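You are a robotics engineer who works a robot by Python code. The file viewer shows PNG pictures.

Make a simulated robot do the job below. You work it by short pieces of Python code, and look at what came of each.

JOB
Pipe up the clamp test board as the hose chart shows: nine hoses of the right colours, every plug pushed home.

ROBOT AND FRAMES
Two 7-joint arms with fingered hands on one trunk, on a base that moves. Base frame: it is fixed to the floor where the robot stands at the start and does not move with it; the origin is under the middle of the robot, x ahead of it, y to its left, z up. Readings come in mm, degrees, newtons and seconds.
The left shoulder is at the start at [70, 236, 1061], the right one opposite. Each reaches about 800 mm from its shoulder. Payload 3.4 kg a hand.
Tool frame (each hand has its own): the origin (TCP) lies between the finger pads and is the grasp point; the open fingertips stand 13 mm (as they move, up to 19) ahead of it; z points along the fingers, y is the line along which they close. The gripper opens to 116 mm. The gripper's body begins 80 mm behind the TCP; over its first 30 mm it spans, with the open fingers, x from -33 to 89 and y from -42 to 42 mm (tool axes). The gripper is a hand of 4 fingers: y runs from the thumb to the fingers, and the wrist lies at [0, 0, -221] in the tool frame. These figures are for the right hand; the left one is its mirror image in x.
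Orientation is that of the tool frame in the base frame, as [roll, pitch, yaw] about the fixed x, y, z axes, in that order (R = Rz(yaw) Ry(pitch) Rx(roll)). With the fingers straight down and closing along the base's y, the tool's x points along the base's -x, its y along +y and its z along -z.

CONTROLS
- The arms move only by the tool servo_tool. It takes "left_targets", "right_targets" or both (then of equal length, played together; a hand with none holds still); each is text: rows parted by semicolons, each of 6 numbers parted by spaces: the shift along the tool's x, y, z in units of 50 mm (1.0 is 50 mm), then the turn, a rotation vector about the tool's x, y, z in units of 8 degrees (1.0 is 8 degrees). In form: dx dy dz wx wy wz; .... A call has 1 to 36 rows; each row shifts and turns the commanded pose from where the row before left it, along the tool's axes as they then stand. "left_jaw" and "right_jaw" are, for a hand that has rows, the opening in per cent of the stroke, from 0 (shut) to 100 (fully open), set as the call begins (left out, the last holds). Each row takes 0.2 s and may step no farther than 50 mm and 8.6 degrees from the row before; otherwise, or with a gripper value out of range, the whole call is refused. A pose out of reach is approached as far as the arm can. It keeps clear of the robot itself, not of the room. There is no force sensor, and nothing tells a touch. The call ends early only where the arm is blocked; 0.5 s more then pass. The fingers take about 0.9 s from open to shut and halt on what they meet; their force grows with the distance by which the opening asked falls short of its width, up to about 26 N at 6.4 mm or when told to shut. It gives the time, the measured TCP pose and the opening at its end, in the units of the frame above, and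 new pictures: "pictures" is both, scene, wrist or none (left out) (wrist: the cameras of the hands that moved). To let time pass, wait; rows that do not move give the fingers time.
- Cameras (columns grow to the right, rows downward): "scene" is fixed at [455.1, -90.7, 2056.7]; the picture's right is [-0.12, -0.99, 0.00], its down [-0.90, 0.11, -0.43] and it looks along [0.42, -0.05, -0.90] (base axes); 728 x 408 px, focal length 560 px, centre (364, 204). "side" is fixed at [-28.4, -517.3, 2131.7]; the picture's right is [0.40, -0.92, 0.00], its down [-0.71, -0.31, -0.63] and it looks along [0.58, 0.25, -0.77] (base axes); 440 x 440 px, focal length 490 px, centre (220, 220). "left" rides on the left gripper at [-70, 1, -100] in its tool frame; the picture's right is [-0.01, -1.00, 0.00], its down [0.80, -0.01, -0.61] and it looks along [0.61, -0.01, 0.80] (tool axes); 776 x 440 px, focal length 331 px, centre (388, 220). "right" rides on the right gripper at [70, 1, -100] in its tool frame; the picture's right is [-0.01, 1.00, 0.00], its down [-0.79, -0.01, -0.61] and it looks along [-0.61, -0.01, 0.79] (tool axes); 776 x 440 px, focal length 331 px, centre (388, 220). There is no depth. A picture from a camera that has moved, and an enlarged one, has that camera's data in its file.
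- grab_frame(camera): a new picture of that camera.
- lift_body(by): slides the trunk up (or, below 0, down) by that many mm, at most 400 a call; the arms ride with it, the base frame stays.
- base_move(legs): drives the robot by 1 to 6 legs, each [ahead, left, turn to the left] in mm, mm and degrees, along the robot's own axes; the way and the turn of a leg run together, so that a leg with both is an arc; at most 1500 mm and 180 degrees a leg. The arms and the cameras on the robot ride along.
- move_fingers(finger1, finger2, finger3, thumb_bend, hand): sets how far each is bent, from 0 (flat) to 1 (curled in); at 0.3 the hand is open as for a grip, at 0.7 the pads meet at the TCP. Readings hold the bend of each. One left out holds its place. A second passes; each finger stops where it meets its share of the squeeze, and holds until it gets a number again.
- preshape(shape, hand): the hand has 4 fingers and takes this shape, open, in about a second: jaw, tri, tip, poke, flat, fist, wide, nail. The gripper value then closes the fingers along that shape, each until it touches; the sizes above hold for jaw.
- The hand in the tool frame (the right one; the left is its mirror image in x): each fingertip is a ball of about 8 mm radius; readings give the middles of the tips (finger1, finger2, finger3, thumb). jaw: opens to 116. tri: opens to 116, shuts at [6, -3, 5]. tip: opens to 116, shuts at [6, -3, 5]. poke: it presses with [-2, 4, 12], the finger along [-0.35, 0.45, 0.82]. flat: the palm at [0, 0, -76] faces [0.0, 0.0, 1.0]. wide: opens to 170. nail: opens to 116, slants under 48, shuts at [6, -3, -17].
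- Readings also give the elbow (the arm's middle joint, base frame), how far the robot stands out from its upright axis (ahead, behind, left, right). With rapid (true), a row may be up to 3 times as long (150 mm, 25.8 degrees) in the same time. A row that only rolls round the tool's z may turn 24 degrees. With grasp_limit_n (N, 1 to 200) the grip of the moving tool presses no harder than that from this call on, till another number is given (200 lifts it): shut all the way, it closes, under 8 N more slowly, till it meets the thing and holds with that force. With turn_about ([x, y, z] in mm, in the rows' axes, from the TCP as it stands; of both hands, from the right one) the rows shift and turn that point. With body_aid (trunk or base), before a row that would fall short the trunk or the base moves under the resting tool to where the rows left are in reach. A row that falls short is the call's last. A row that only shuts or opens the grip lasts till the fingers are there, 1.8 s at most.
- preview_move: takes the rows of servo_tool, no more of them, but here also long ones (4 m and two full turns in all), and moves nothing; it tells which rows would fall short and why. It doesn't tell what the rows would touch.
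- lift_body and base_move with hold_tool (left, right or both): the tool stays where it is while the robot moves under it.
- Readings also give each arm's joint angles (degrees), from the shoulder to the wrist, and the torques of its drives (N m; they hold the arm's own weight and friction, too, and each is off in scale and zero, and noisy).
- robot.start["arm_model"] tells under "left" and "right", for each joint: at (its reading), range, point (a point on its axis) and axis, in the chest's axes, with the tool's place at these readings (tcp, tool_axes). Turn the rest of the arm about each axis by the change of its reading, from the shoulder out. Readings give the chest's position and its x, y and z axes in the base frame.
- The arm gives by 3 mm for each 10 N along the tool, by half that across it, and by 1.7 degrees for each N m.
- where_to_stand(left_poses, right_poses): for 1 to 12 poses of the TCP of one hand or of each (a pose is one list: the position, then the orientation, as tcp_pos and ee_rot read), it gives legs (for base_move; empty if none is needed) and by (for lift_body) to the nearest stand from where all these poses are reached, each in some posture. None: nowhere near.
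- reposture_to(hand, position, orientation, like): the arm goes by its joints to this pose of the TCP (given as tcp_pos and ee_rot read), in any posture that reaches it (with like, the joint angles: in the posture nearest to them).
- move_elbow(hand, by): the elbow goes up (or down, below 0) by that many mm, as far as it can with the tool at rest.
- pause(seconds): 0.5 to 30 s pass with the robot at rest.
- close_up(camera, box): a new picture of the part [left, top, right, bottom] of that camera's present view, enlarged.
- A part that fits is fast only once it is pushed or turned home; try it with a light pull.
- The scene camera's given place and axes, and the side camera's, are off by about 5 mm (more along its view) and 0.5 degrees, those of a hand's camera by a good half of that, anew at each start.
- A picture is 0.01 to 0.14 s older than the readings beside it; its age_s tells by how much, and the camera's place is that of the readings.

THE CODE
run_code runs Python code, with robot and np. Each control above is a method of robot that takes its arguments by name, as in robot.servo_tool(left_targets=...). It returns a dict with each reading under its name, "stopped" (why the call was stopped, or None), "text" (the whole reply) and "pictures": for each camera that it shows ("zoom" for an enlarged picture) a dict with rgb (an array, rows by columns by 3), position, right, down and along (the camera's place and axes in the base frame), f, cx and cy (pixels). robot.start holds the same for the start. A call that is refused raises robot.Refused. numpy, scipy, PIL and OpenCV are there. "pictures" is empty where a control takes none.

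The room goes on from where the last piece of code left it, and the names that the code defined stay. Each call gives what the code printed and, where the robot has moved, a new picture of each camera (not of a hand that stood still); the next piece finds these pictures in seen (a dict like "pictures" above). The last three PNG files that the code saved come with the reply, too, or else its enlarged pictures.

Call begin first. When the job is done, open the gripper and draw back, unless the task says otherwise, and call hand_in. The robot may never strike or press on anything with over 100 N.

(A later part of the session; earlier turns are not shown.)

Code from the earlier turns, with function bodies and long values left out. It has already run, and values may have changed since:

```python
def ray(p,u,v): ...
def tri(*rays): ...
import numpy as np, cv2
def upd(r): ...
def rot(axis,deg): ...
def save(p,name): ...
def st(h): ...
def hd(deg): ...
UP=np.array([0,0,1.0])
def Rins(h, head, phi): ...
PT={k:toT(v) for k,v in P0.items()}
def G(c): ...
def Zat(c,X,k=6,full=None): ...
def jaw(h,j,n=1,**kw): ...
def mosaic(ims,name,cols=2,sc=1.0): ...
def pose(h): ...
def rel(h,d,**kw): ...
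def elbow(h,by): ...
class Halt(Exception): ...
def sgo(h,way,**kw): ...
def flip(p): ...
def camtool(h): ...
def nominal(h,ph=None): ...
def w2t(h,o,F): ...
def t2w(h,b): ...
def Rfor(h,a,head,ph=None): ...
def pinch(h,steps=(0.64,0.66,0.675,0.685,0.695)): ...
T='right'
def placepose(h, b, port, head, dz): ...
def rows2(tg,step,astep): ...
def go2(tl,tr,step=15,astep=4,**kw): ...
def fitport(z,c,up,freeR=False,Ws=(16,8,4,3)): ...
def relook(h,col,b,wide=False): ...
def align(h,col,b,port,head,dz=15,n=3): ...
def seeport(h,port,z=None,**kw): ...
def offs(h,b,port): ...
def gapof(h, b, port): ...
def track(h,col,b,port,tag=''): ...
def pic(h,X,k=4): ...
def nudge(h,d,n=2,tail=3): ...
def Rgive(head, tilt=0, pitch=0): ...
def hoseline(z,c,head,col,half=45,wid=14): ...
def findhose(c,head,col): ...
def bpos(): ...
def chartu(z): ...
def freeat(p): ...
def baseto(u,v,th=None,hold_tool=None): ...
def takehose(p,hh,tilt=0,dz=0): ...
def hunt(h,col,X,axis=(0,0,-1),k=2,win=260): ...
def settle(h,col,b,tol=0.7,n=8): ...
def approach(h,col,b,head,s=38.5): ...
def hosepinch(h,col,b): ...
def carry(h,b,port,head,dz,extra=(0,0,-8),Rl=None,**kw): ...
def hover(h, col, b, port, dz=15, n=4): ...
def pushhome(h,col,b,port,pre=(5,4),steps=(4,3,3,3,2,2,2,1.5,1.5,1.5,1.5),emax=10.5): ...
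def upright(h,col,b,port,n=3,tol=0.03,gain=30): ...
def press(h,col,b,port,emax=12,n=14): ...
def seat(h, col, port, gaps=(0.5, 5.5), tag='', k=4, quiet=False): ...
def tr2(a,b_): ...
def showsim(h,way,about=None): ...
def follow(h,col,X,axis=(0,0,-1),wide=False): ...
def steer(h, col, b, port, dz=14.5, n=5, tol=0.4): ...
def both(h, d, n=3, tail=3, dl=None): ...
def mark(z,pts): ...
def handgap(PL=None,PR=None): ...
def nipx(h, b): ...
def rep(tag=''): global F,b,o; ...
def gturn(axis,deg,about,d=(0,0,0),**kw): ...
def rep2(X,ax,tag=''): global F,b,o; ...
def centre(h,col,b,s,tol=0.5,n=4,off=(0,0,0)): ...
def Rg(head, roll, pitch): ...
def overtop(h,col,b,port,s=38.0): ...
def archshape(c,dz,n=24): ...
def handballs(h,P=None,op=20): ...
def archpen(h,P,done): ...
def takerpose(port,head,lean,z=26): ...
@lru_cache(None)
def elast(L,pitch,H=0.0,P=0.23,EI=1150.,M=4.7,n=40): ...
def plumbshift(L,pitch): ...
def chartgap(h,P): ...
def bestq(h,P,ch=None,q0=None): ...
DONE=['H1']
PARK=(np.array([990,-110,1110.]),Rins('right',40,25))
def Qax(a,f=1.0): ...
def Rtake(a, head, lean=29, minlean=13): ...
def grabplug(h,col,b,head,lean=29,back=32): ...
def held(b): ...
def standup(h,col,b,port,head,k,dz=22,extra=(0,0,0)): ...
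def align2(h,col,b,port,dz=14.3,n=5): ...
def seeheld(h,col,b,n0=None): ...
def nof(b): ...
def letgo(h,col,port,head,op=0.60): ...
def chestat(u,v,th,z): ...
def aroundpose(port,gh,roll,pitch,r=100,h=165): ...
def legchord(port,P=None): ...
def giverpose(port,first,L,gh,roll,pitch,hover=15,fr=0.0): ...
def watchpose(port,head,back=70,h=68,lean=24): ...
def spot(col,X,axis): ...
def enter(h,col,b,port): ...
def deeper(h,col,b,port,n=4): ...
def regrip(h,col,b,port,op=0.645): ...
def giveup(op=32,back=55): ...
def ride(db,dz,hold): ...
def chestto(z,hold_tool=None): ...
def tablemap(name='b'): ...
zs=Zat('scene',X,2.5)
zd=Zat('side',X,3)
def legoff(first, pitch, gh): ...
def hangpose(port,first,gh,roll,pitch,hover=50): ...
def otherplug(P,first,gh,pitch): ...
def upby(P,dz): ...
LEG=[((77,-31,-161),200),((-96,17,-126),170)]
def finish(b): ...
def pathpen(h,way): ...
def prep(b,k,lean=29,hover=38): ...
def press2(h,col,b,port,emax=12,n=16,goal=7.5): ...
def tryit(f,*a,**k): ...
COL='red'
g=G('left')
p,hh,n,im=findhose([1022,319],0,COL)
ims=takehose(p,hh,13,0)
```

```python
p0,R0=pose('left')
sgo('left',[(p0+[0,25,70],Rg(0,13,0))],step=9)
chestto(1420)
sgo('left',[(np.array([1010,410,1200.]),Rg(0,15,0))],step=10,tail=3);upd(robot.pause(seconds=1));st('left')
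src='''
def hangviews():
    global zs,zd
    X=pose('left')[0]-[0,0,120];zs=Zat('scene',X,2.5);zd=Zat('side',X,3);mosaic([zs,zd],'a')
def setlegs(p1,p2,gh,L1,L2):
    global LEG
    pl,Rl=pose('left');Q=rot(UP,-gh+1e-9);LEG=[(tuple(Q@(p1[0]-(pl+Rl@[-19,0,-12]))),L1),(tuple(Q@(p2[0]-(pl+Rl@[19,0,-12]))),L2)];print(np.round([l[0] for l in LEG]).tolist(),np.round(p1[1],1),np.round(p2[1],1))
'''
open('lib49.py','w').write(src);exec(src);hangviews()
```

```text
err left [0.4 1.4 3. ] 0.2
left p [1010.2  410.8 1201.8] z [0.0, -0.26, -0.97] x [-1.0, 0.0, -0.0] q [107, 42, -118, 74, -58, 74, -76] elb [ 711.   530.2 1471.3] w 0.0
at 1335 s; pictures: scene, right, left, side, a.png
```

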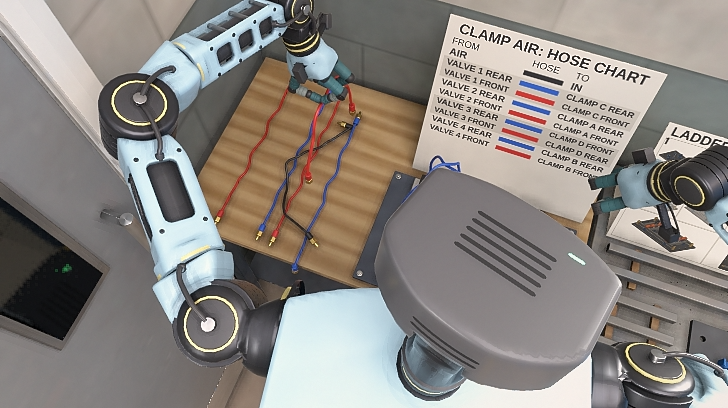

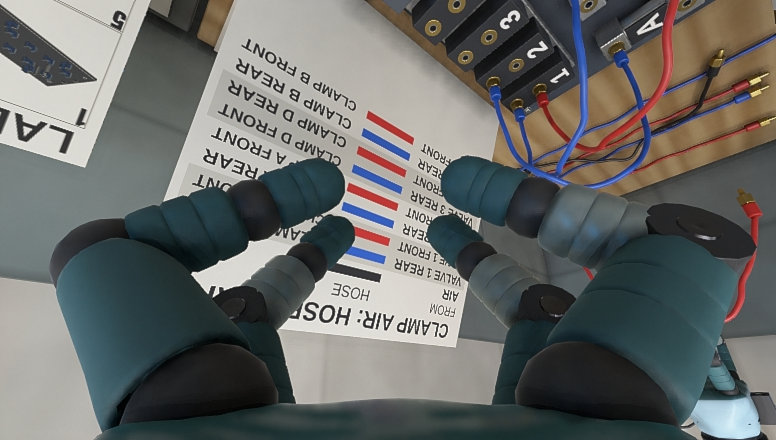

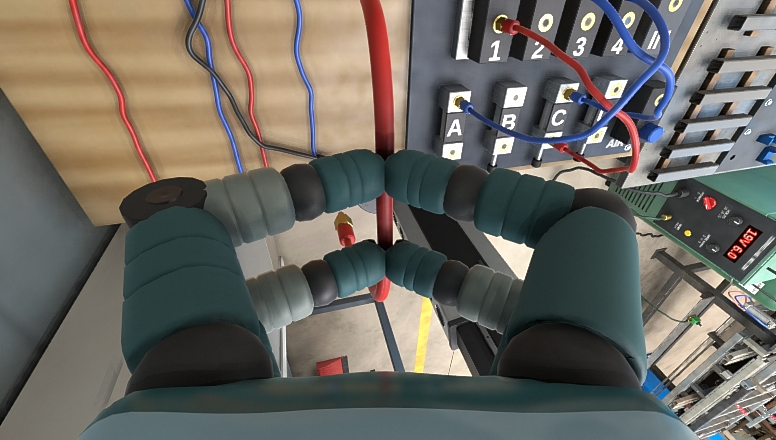

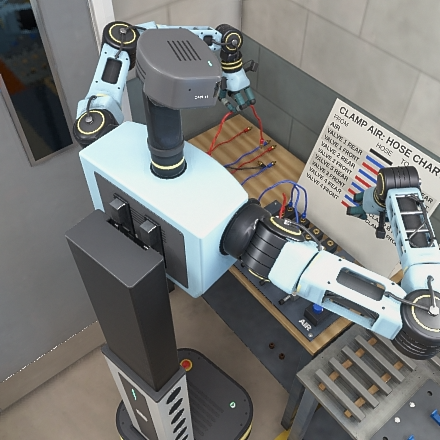

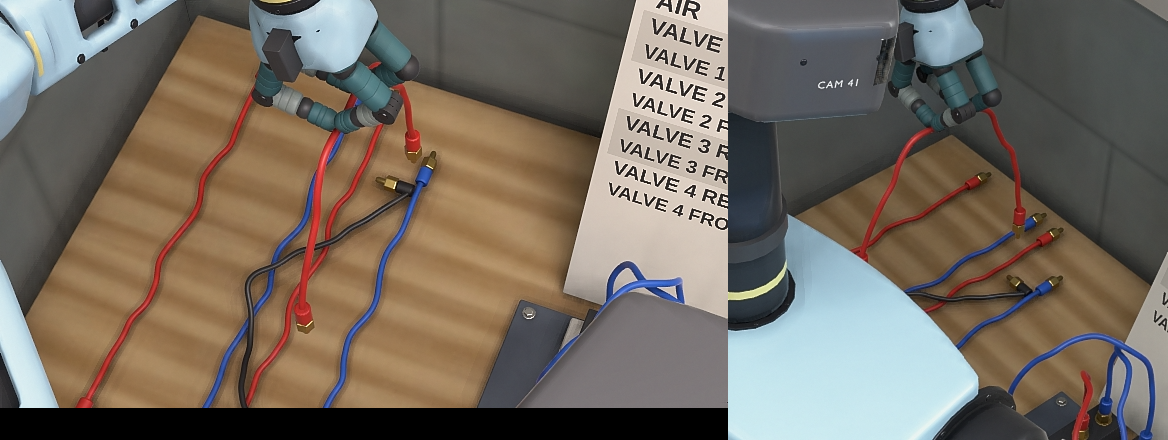

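```python
setlegs(tr2((412,135),(1019,211)),tri(ray(zs,304,303),ray(G('left'),347,243)),0,212,160)
PORT='2F';HEAD=70;GH=-29
PL=hangpose(PORT,True,GH,15,-10,60);PL=(PL[0]+hd(-50)*14,PL[1]);PH_=hangpose(PORT,True,GH,18,0,222);PH_=(PH_[0]+hd(-50)*22,PH_[1]);print(PL[0],otherplug(PL,True,GH,-10),PH_[0],archpen('left',hangpose(PORT,True,GH,15,-10,10),DONE))
W=watchpose(PORT,HEAD,95,80);print(archpen('right',W,DONE),handgap(PL,W))
way=[(np.array([1010,-60,1100.]),Rins('right',65,24)),W];print(pathpen('right',way))
sgo('right',way,step=22)
sgo('left',[(np.array([990,370,PH_[0][2]]),Rg(-10,18,0)),PH_],step=10,astep=3,tail=2);upd(robot.pause(seconds=1))
sgo('left',[upby(PL,15)],step=6,astep=2,tail=3)
mosaic([flip(G('right')),Zat('side',np.array([1000,180,1030.]),3)],'a')
```

```text
[[86.0, -4.0, -175.0], [-92.0, 3.0, -116.0]] [0.5 0.5] [0.8 0.8]
[ 944.9  180.  1174.3] [ 836.9  246.8 1056.1] [ 943.5  177.3 1324.5] {'H1': 70, 'H2': 58, 'H3': 34}
{'H1': 0, 'H2': 45, 'H3': 96} (116.0, 11, 6)
[122, 0]
at 1354 s; pictures: scene, right, left, side, a.png
```

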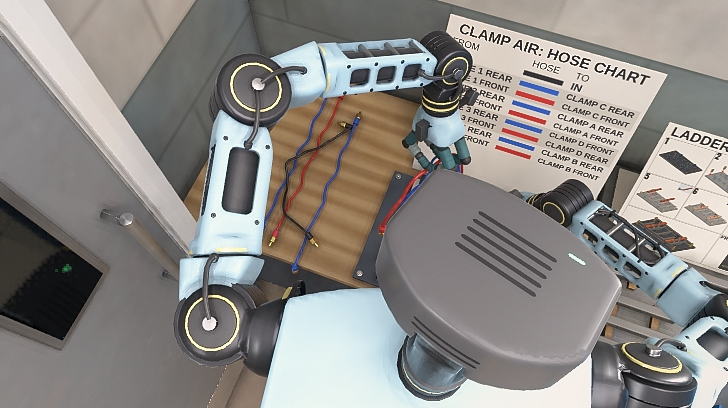

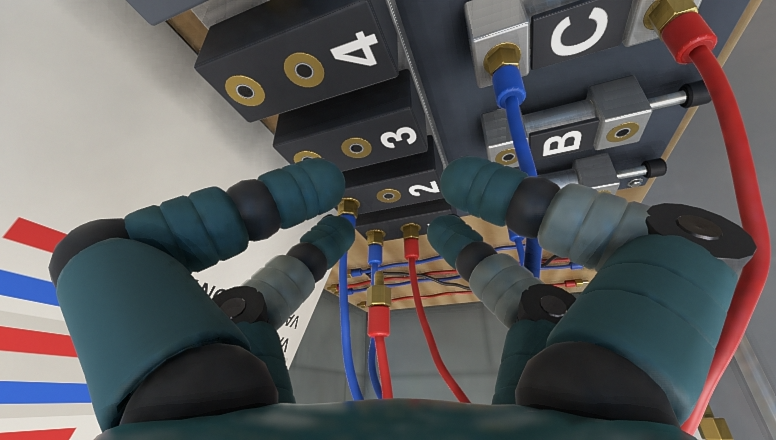

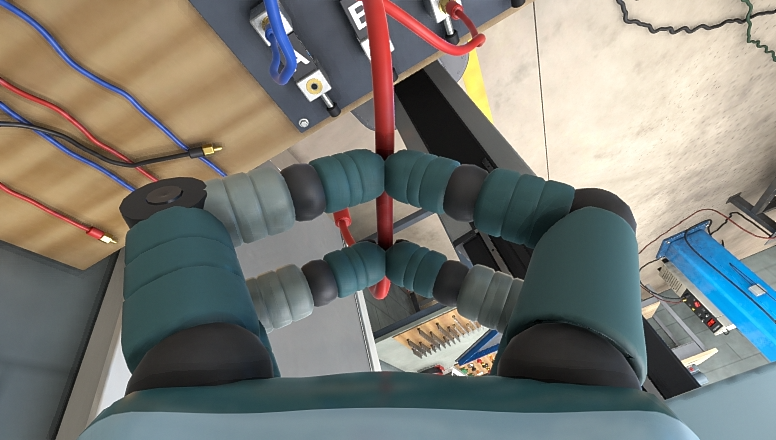

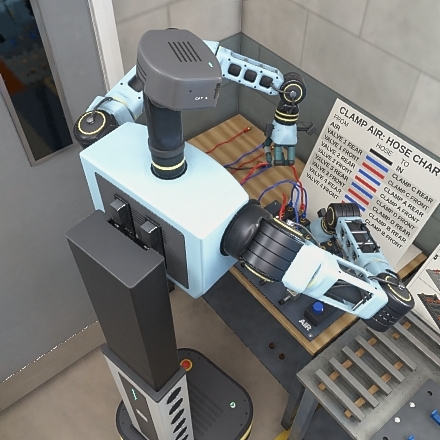

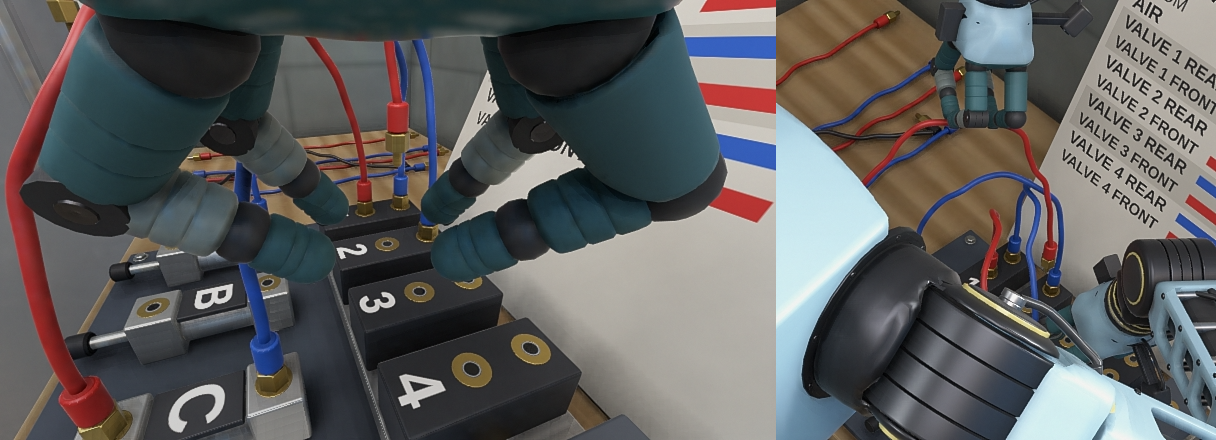

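```python
b=spot(COL,PT[PORT]+hd(-50)*14+[0,0,75],legoff(True,-10,GH)[1])
b,ok,pics=prep(b,1.9,hover=38);print(ok);mosaic(pics,'a',4)
```

```text
settled amp 0.2 after 2 s 2.8 n -85.6 y -7.6 phi 23.1 yaw -0.3 fit 158/209 sc 0.78
  plug at [  3.  -12.2  77.4] [0.008, 0.014, -1.0] tilt 0.9
  settled amp 0.3 after 0 s 35.1 n -99.6 y -6.6 phi 26.3 yaw -0.3 fit 116/169 sc 0.73
  now at [ 6.5 -0.1 39.8] [-0.011, -0.038, -0.999]
  handgap (57.0, 11, 6) arches {'H1': 1, 'H2': 28, 'H3': 0}
  settled amp 0.5 after 1 s 22.1 n -32.7 y 5.8 phi 28.5 yaw 0.2 fit 173/236 sc 0.69
  centred s 22.6 n 0.7 y -0.1 phi 27.0 yaw 0.6 fit 230/281 sc 0.66
tips [[-19.2, 12.4, 4.0], [-18.3, -12.7, 4.7]]
  pinched s 21.9 n 2.4 y 0.2 phi 26.0 yaw 4.1 fit 183/255
  shift [-6.4  3.8  2.1] handgap (48.0, 11, 6) arches {'H1': -7, 'H2': 33, 'H3': 4}
  stood s 21.8 n 2.1 y 0.2 phi 26.9 yaw 3.8 fit 169/254 [-0.001, -0.013, -1.0]
   s 22.4 n 1.1 y 0.5 phi 27.5 yaw 3.0 fit 177/263 | tip [ 1.  1. 11.] axis [0.008, -0.027] 120
   s 22.4 n 0.9 y 0.5 phi 27.5 yaw 3.2 fit 180/256 | tip [0.6 0.7 5.1] axis [0.005, -0.026] 108
   s 22.2 n 0.8 y 0.5 phi 27.8 yaw 2.9 fit 172/255 | tip [-0.1 -0.5  3.8] axis [0.008, -0.032] 107
   s 22.3 n 0.8 y 0.5 phi 27.8 yaw 2.9 fit 168/252 | tip [0.1 0.  3.9] axis [0.006, -0.005] 107
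True
at 1419 s; pictures: scene, right, left, side, a.png
```

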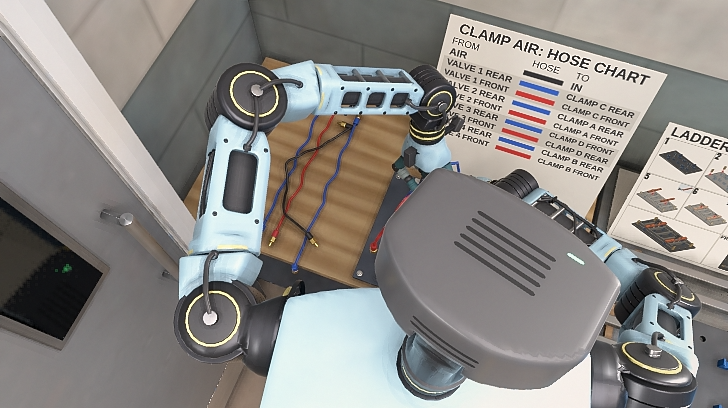

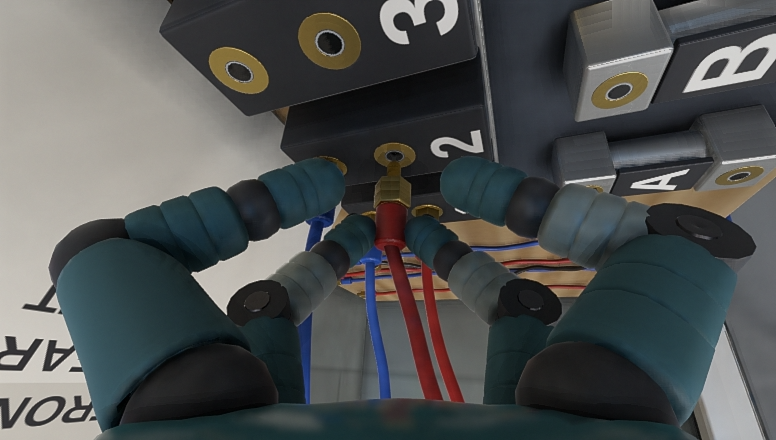

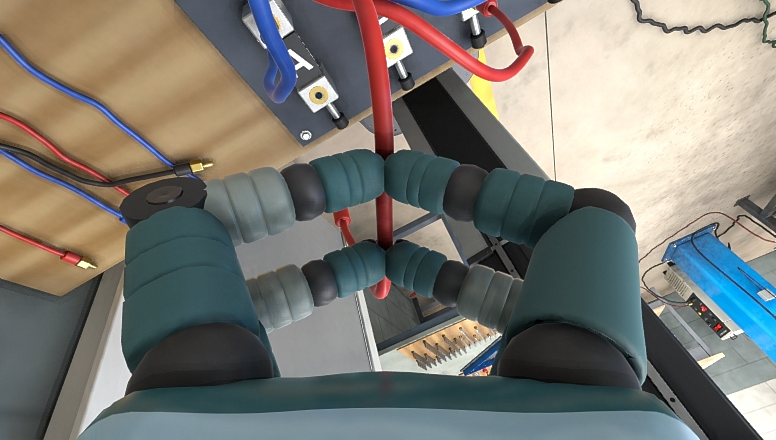

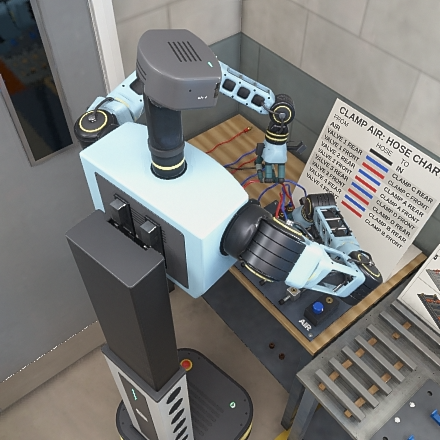

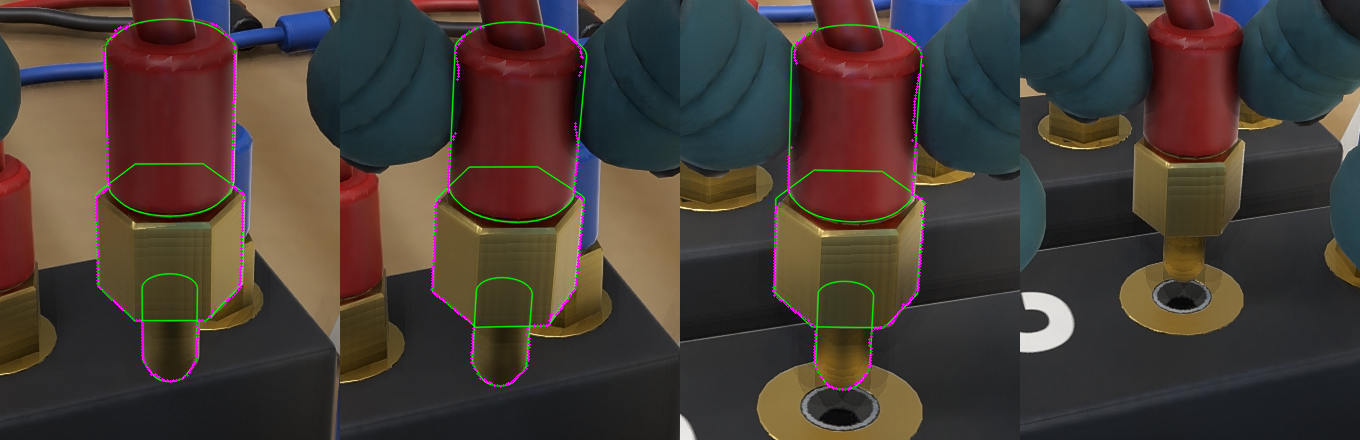

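```python
nudge('left',hd(-29)*26+[0,0,7],6);print(handgap())
b,ok=align2(T,COL,b,PORT);p1=[pic(T,PT[PORT]+[0,0,25],3)]
if ok: b,ok,pics=finish(b)
print(ok);mosaic(p1+pics[-3:],'a',4)
```

```text
(39.0, 11, 6)
   s 22.5 n 1.0 y 0.5 phi 27.4 yaw 3.1 fit 175/267 | tip [0.1 0.  3.6] axis [0.005, 0.003] 106
 in s 22.2 n -0.6 y 0.2 fit 137/221 gap 8.3 lat 2.0 [-0.036, -0.07] 99 e [-1.1 -1.1  0.8] [[11.2, 3.9], [-12.7, 4.7]]
 in s 21.1 n -1.1 y 0.5 fit 129/209 gap 7.3 lat 1.0 [-0.018, -0.053] 95 e [-1.4  0.2  1.3] [[12.3, 5.4], [-12.8, 4.3]]
 in s 19.1 n -1.8 y 1.0 fit 109/138 gap 7.2 lat 0.3 [0.033, -0.03] 95 e [-1.8  0.5  2.6] [[10.8, 5.9], [-9.3, 5.5]]
 in s 17.5 n -4.2 y 0.6 fit 110/163 gap 5.9 lat 0.9 [-0.086, -0.093] 94 e [-0.8  0.6  2.3] [[11.3, 3.4], [-10.6, 4.4]]
 in s 16.4 n -1.0 y 1.3 fit 123/155 gap 7.4 lat 0.6 [0.043, 0.032] 94 e [0.1 0.2 1.4] [[12.3, 7.2], [-10.6, 6.3]]
 in s 14.1 n -1.0 y 0.2 fit 115/165 gap 7.6 lat 1.0 [0.011, 0.081] 93 e [-2.   0.2  1.5] [[9.6, 4.5], [-12.4, 3.2]]
 in s 13.3 n -0.5 y 0.9 fit 127/174 gap 6.1 lat 1.4 [0.005, -0.005] 90 e [-0.8 -1.   2.1] [[10.8, 6.4], [-10.4, 5.5]]
 over s 36.9 n 2.1 y 1.4 fit 199/250 gap 5.9 lat 1.4 [0.027, 0.006] 86 e [-0.   0.   0.5] [[9.6, 5.3], [-9.5, 4.6]]
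-3.0 s 36.3 n 2.6 y 0.8 fit 205/250 gap 6.0 lat 0.4 [0.025, 0.031] 87 e [0.  0.9 2.6] [[9.6, 5.3], [-9.5, 4.6]]
-3.0 s 35.3 n 2.7 y -0.6 fit 195/241 gap 5.6 lat 0.3 [-0.015, 0.039] 86 e [0.3 0.5 3.4] [[7.6, 5.0], [-9.5, 4.6]]
-3.0 s 35.3 n 3.0 y -0.1 fit 202/247 gap 4.5 lat 0.2 [0.005, 0.03] 84 e [-0.3  1.2  4.9] [[8.7, 4.6], [-9.5, 4.6]]
-2.0 s 34.7 n 2.6 y -0.1 fit 210/247 gap 4.2 lat 0.1 [0.001, -0.008] 83 e [-1.3  1.7  5.3] [[8.6, 4.6], [-9.5, 4.6]]
-2.0 s 32.8 n 7.9 y 0.8 fit 206/239 gap 1.8 lat 0.2 [0.069, 0.15] 81 e [-0.   0.6  5.1] [[9.6, 3.5], [-9.1, 4.6]]
 0.0 s 34.9 n 4.1 y 0.5 fit 190/237 gap 0.8 lat 0.4 [0.025, 0.041] 81 e [-0.2  0.2  5. ] [[8.8, 5.0], [-9.1, 4.6]]
-2.0 s 35.0 n 3.4 y 0.6 fit 189/237 gap -0.1 lat 0.3 [0.01, 0.002] 81 e [-0.2  1.   5.4] [[8.8, 5.0], [-9.1, 4.6]]
-2.0 s 35.0 n 3.4 y -0.5 fit 183/230 gap -0.0 lat 0.2 [0.006, 0.011] 81 e [-1.2  1.4  8.2] [[8.0, 5.5], [-10.0, 4.0]]
True
at 1449 s; pictures: scene, left, side, a.png
```

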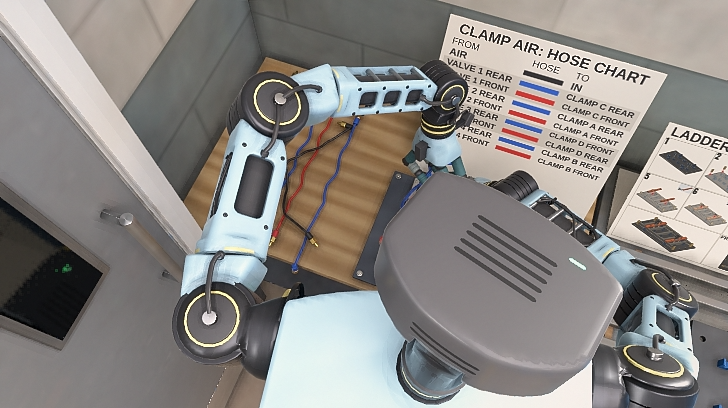

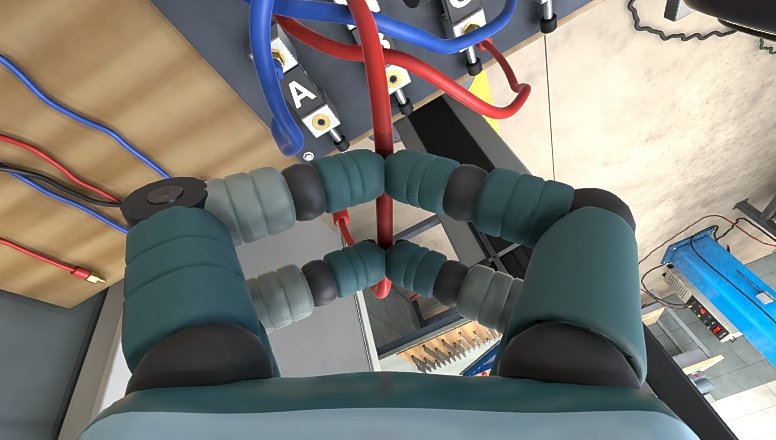

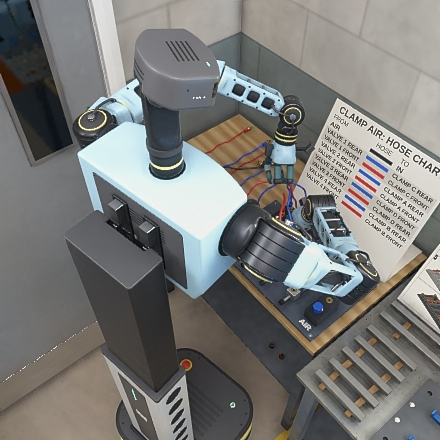

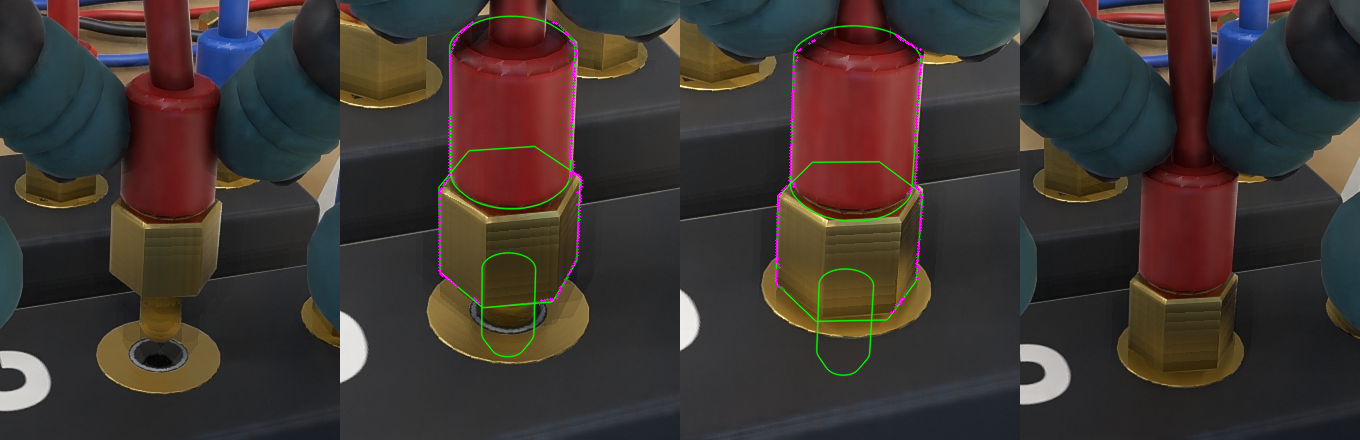

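```python
b=letgo(T,COL,PORT,HEAD);pics=[b['pic']]
p,R=pose(T);way=[(p-hd(HEAD+8)*70+[0,0,25],R),(np.array([1010,-70,1120.]),Rins('right',55,24))];print(pathpen(T,way));sgo(T,way,step=15)
PORT='AF';HEAD=18;GH=-32;PL=hangpose('AF',False,GH,20,10,38);print(PL[0],legchord('2F',PL),archpen('left',PL,DONE))
sgo('left',[PL],step=6,astep=2,tail=2);st('left')
W=watchpose(PORT,HEAD,65,62);Rr=W[1]
way=[(np.array([915,-20,1150.]),Rins('right',35,24)),(np.array([815,110,1110.]),Rr),(np.array([775,185,1020.]),Rr),W]
print(pathpen('right',way));showsim('right',way);mosaic(pics,'a')
```

```text
free s 37.0 n -1.7 y 0.3 fit 154/237 gap -0.4 lat 1.4 [-0.025, -0.12] 81 e [-1.8 -0.8  0.5] [[23.1, 3.5], [-22.4, 4.2]]
[-15, 14]
[ 953.9  164.6 1076.8] 162.06994554305183 {'H1': 30, 'H2': 12, 'H3': -11}
left p [ 953.8  164.  1076.7] z [-0.04, -0.38, -0.92] x [-0.83, 0.52, -0.17] q [93, 20, -118, 86, -65, 48, -82] elb [ 778.   449.8 1419.3] w 0.0
[113, 64, 67, 92]
right q [31, 9, -93, 100, 6, -88, -4] margin 0 err 0 elb [ 754. -121. 1183.] wr [ 695.  176. 1156.] | every row is in reach
at 1461 s; pictures: scene, right, left, side, a.png
```

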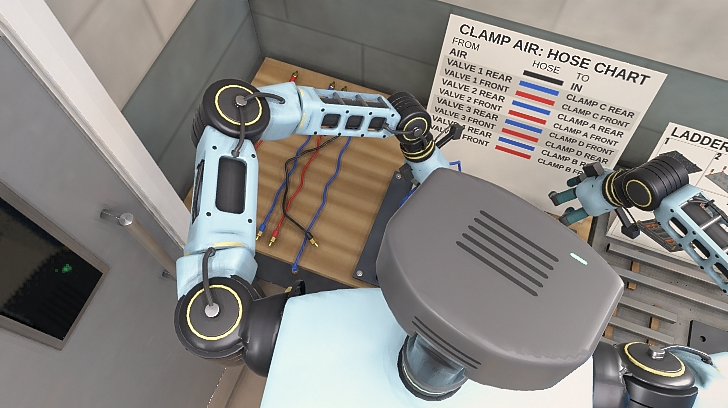

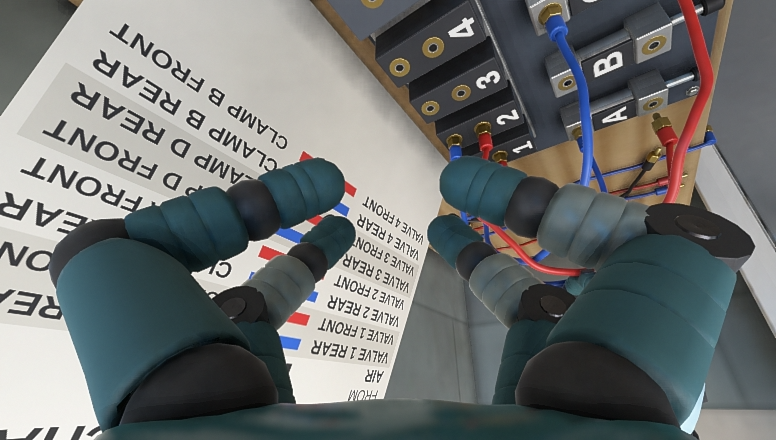

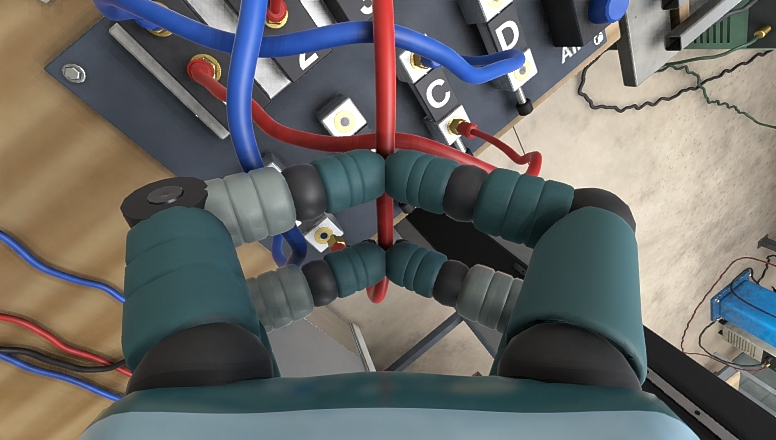

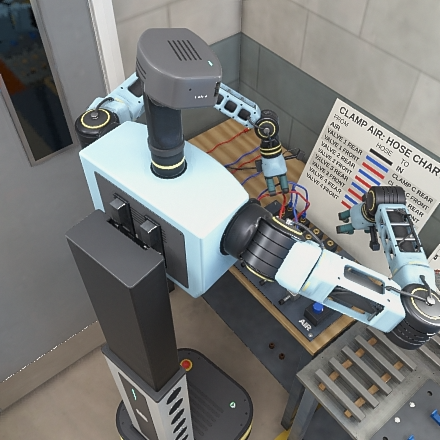

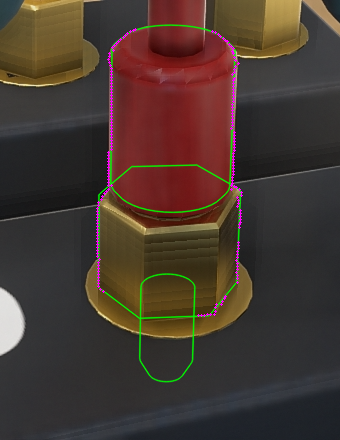

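```python
sgo('right',way,step=20);st('right')
b=spot(COL,PT[PORT]+[0,0,38],legoff(False,10,GH)[1]);g0=flip(G('right'));save(g0,'b')
b,ok,pics=prep(b,1.6,lean=30,hover=36);print(ok);mosaic(pics,'a',4)
```

```text
right p [779.9 205.7 954.1] z [0.39, 0.12, -0.91] x [-0.87, -0.28, -0.4] q [31, 9, -94, 101, 7, -89, -3] elb [ 755.5 -118.6 1180.2] w 28.1
  settled amp 0.1 after 0 s 29.3 n -62.4 y -10.4 phi 22.1 yaw 0.4 fit 179/204 sc 0.78
  plug at [ 0.5 -8.7 35.1] [0.028, 0.015, -1.0] tilt 1.8
  settled amp 0.2 after 1 s 28.0 n -66.2 y -2.4 phi 23.3 yaw -0.0 fit 165/197 sc 0.82
  now at [ 1.1 -0.3 35.2] [0.011, 0.001, -1.0]
  handgap (87.0, 16, 9) arches {'H1': 120, 'H2': 80, 'H3': 57}
  settled amp 0.4 after 0 s 22.1 n -31.9 y -0.1 phi 29.4 yaw -0.1 fit 195/236 sc 0.82
  centred s 22.9 n 0.9 y -0.4 phi 30.6 yaw 0.2 fit 214/283 sc 0.78
tips [[-17.8, 13.1, 4.8], [-19.6, -13.1, 5.2]]
  pinched s 23.1 n -0.1 y 0.7 phi 31.1 yaw 0.3 fit 184/229
  shift [-1.  -0.   0.3] handgap (85.0, 16, 9) arches {'H1': 121, 'H2': 80, 'H3': 58}
  stood s 23.0 n 0.1 y 0.7 phi 30.8 yaw 0.2 fit 178/236 [0.001, 0.004, -1.0]
   s 23.0 n 0.2 y 0.7 phi 30.8 yaw 0.2 fit 176/238 | tip [-1.  -0.   9.7] axis [0.001, 0.004] 120
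   s 22.9 n 0.8 y 0.6 phi 30.2 yaw 0.3 fit 185/243 | tip [-0.4 -0.4  4.8] axis [0.009, 0.008] 107
   s 22.8 n 0.8 y 0.6 phi 30.1 yaw 0.4 fit 191/242 | tip [-0.7 -0.1  3.8] axis [0.01, 0.011] 106
True
at 1493 s; pictures: scene, right, left, side, b.png, a.png
```

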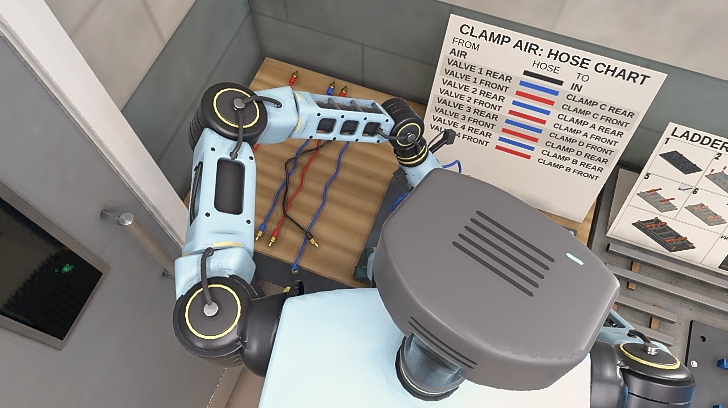

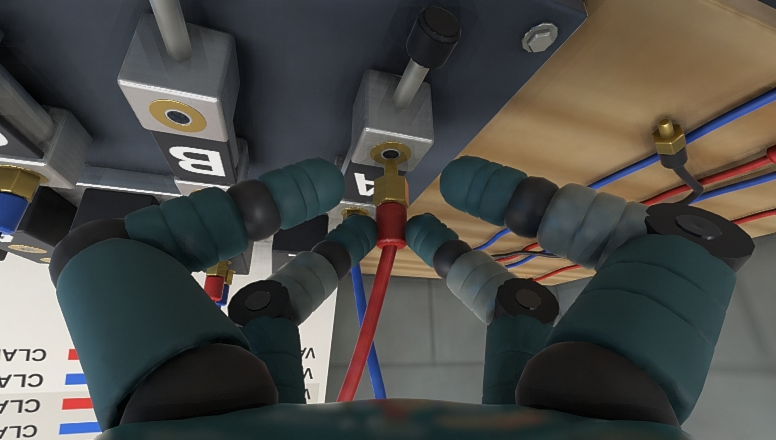

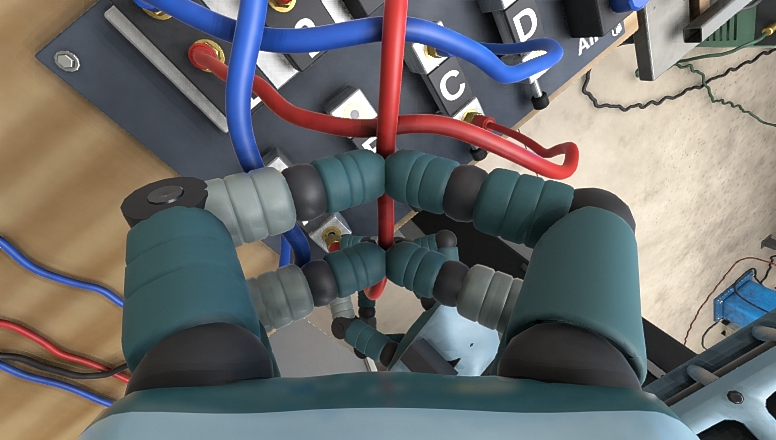

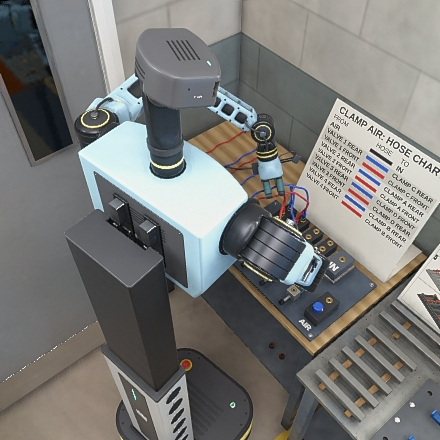

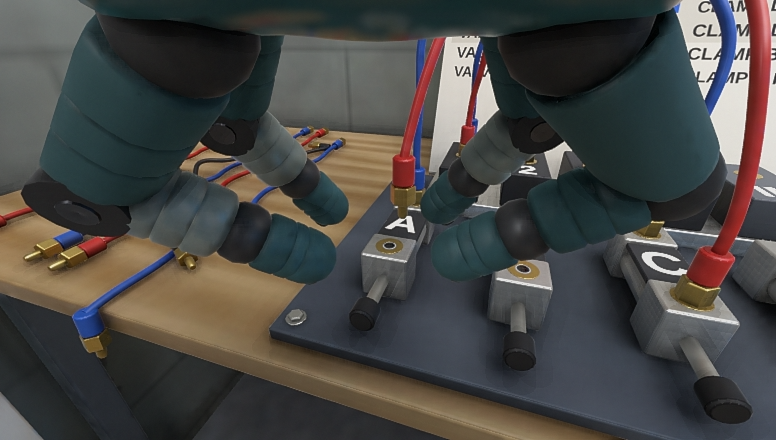

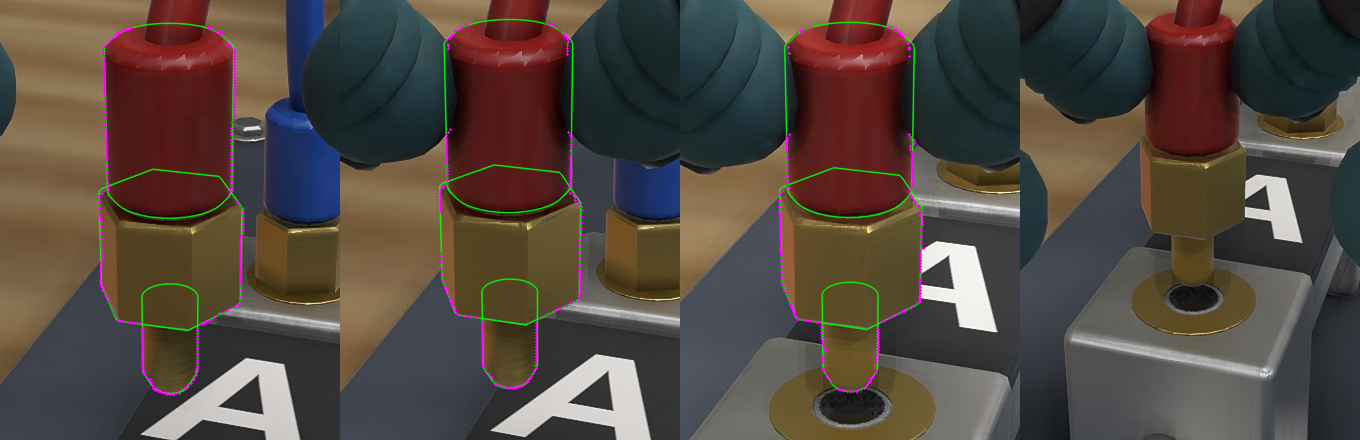

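```python
nudge('left',hd(145)*26+[0,0,8],6);print(handgap(),legchord('2F'))
b,ok=align2(T,COL,b,PORT);p1=[pic(T,PT[PORT]+[0,0,25],3)]
if ok: b,ok,pics=finish(b)
print(ok);mosaic(p1+pics[-3:],'a',4)
```

```text
(66.0, 16, 9) 170.20185519265345
   s 22.9 n 0.8 y 0.7 phi 30.2 yaw 0.3 fit 190/243 | tip [-0.6  0.   3.7] axis [0.01, 0.008] 106
   s 22.9 n 0.8 y 0.7 phi 30.2 yaw 0.3 fit 191/246 | tip [-0.7  0.1  3.7] axis [0.011, 0.008] 106
   s 22.8 n 0.9 y 0.6 phi 30.0 yaw 0.3 fit 197/244 | tip [-0.3 -0.5  3.2] axis [0.012, 0.009] 106
 in s 23.1 n -0.7 y 0.5 fit 150/199 gap 9.1 lat 0.2 [-0.045, 0.002] 106 e [ 0.2 -0.6  2.2] [[13.1, 4.8], [-11.7, 4.8]]
 in s 21.2 n -1.6 y 0.3 fit 152/186 gap 7.7 lat 0.1 [-0.072, -0.003] 105 e [ 0.7 -0.9  1.2] [[11.8, 4.3], [-11.9, 4.4]]
 in s 21.2 n -2.9 y 0.2 fit 143/182 gap 7.3 lat 0.1 [-0.067, -0.015] 102 e [ 0.1 -1.4  3.2] [[11.8, 4.6], [-11.9, 4.4]]
 in s 20.5 n -2.5 y 0.2 fit 154/192 gap 5.8 lat 0.8 [-0.054, -0.008] 92 e [ 0.4 -1.9  3.6] [[11.8, 4.6], [-11.9, 4.4]]
 deeper s 17.4 n -3.9 y 0.7 fit 148/167 gap 6.5 lat 0.2 [-0.024, -0.014] 96 e [-0.9 -1.3  2.9] [[10.9, 6.6], [-9.8, 5.4]]
 over s 36.4 n 0.7 y 1.0 fit 222/258 gap 6.6 lat 0.5 [-0.043, -0.044] 89 e [0.1 0.  0.5] [[10.1, 4.6], [-10.1, 4.5]]
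-3.0 s 35.4 n 1.5 y 2.1 fit 228/260 gap 6.7 lat 0.3 [0.006, -0.061] 90 e [-0.7 -0.7  3.1] [[10.8, 4.8], [-9.1, 5.5]]
-3.0 s 34.6 n 1.6 y 0.5 fit 211/235 gap 6.4 lat 0.5 [-0.021, -0.03] 87 e [-0.1  0.7  4.8] [[9.5, 5.6], [-9.4, 4.6]]
-2.0 s 35.0 n 1.5 y 0.1 fit 207/235 gap 5.0 lat 0.2 [-0.005, -0.001] 84 e [-0.9 -0.7  5.1] [[9.5, 5.6], [-9.4, 4.6]]
-2.0 s 35.6 n 2.6 y 0.2 fit 168/248 gap 2.3 lat 0.6 [0.066, 0.009] 80 e [-2.5 -0.2  5.9] [[9.5, 5.6], [-9.4, 4.6]]
-2.0 s 35.5 n 2.1 y -0.0 fit 208/237 gap 1.2 lat 0.5 [0.025, 0.023] 63 e [-1.7 -0.7  6.7] [[9.5, 5.6], [-9.4, 4.6]]
-2.0 s 34.3 n 2.6 y 2.0 fit 173/217 gap -0.3 lat 0.3 [0.037, -0.023] 63 e [-1.4 -1.4  6.2] [[11.2, 4.0], [-7.9, 5.0]]
-1.5 s 34.9 n 2.3 y 2.0 fit 172/219 gap -0.5 lat 0.2 [0.04, -0.025] 64 e [-2.7 -0.4  7.7] [[11.0, 4.9], [-7.8, 5.1]]
True
at 1519 s; pictures: scene, right, left, side, a.png
```

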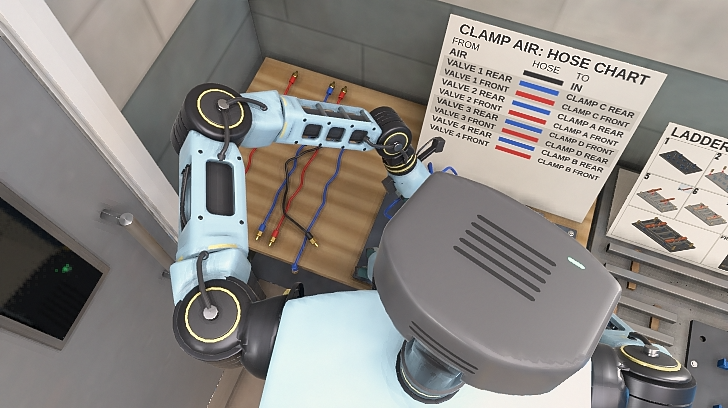

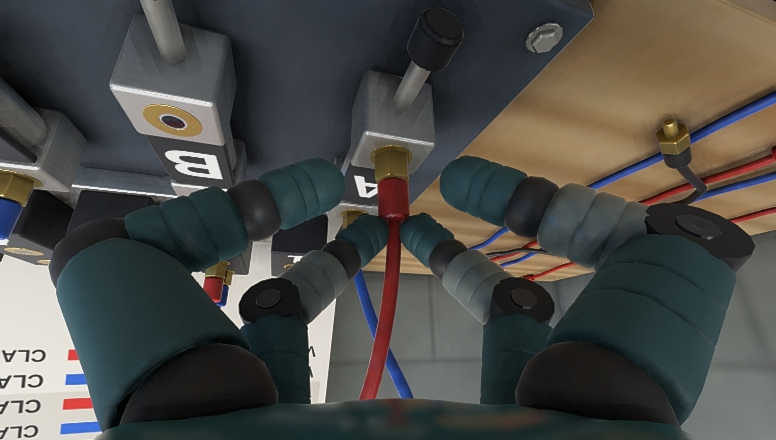

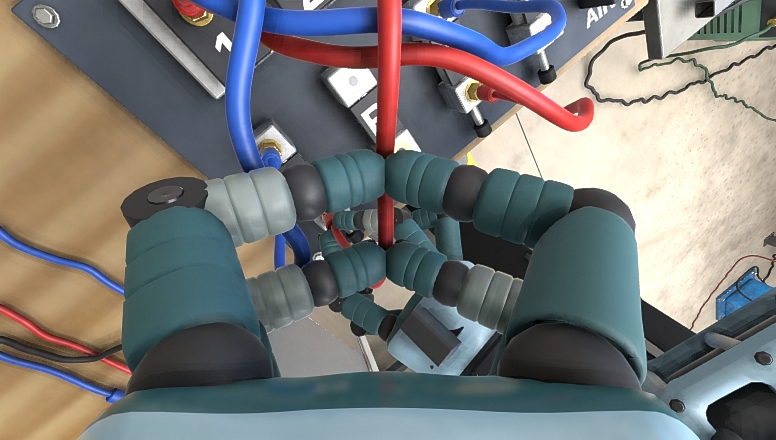

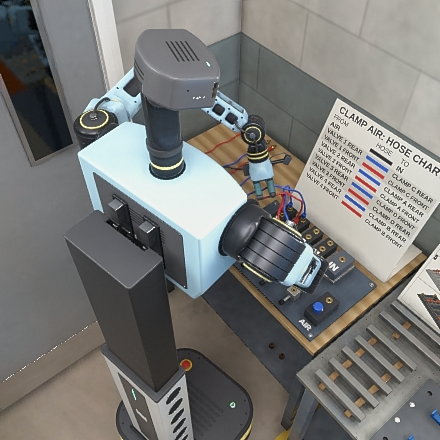

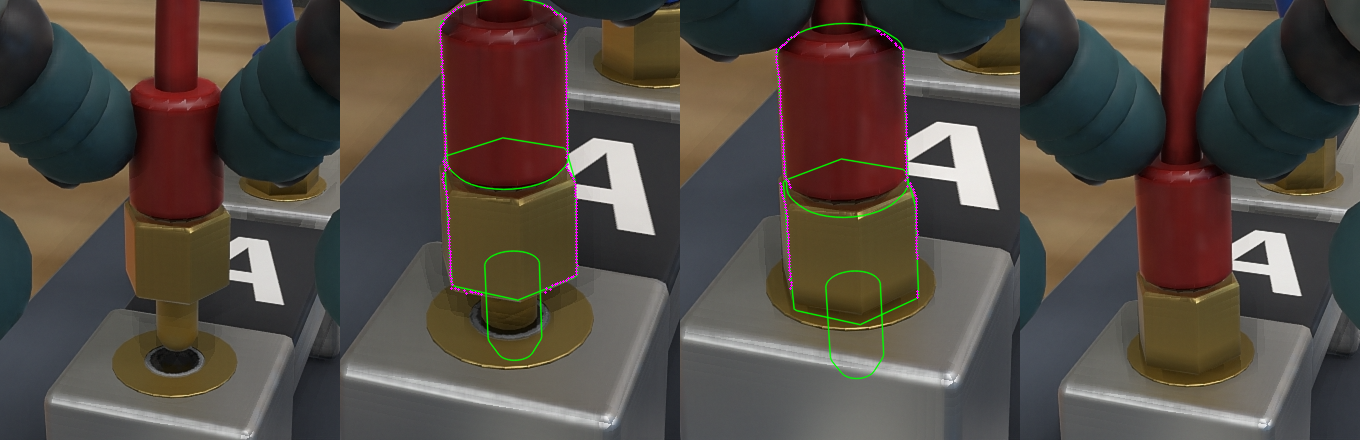

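```python
src=open('lib41.py').read().replace("if i==2 and COL!='blue':","if i==2 and COL!='blue' and not ST.get('nonip'):");open('lib41.py','w').write(src);exec(src)
b=seat(T,COL,PORT,(0.2,));pics=[b['pic']]
nudge(T,[0,0.5,-2],2);b=seat(T,COL,PORT,(0.2,));pics.append(b['pic'])
b=letgo(T,COL,PORT,HEAD);pics.append(b['pic'])
Rr=Rins('right',18,24)
sgo(T,[(np.array([790,207,960.]),Rr),(np.array([775,185,1025.]),Rr),(np.array([815,110,1115.]),Rr),(np.array([915,-20,1150.]),Rins('right',35,24)),(PARK[0]+[0,0,130],PARK[1])],step=20)
rel('left',[8,-5,25],step=6)
ims=giveup(30,75);DONE.append('H4')
mosaic(pics+ims[1:],'a',4)
```

```text
s 33.2 n 2.2 y 2.0 fit 207/244 gap 1.1 lat 0.3 [0.033, -0.027] 64 e [-2.7 -0.4  7.7] [[11.0, 4.9], [-7.8, 5.1]]
 s 34.2 n 1.1 y -0.3 fit 206/236 gap 0.8 lat 0.3 [0.022, 0.005] 62 e [-4.4 -0.4 10.2] [[9.2, 6.3], [-9.5, 6.0]]
 free s 37.3 n 2.3 y 0.6 fit 224/274 gap 0.1 lat 1.9 [-0.039, -0.012] 62 e [-2.  -1.7  0.9] [[22.1, 4.0], [-23.2, 6.0]]
Traceback (most recent call last):
  File "code176", line 6, in <module>
    sgo(T,[(np.array([790,207,960.]),Rr),(np.array([775,185,1025.]),Rr),(np.array([815,110,1115.]),Rr),(np.array([915,-20,1150.]),Rins('right',35,24)),(PARK[0]+[0,0,130],PARK[1])],step=20)
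    ~~~^^^^^^^^^^^^^^^^^^^^^^^^^^^^^^^^^^^^^^^^^^^^^^^^^^^^^^^^^^^^^^^^^^^^^^^^^^^^^^^^^^^^^^^^^^^^^^^^^^^^^^^^^^^^^^^^^^^^^^^^^^^^^^^^^^^^^^^^^^^^^^^^^^^^^^^^^^^^^^^^^^^^^^^^^^^^^^^^^^^^^
Halt: right hand would fall short: row 8 (row 8: joint 4 at its end (1 is at the shoulder); short by 36.0 mm and 4.0 degrees; another posture of the arm reaches the last pose; with body_aid the robot looks for a place from which the rows are in reach) of 12
at 1526 s; pictures: scene, right, side, 3371_zoom.png, 3375_zoom.png, 3382_zoom.png
```

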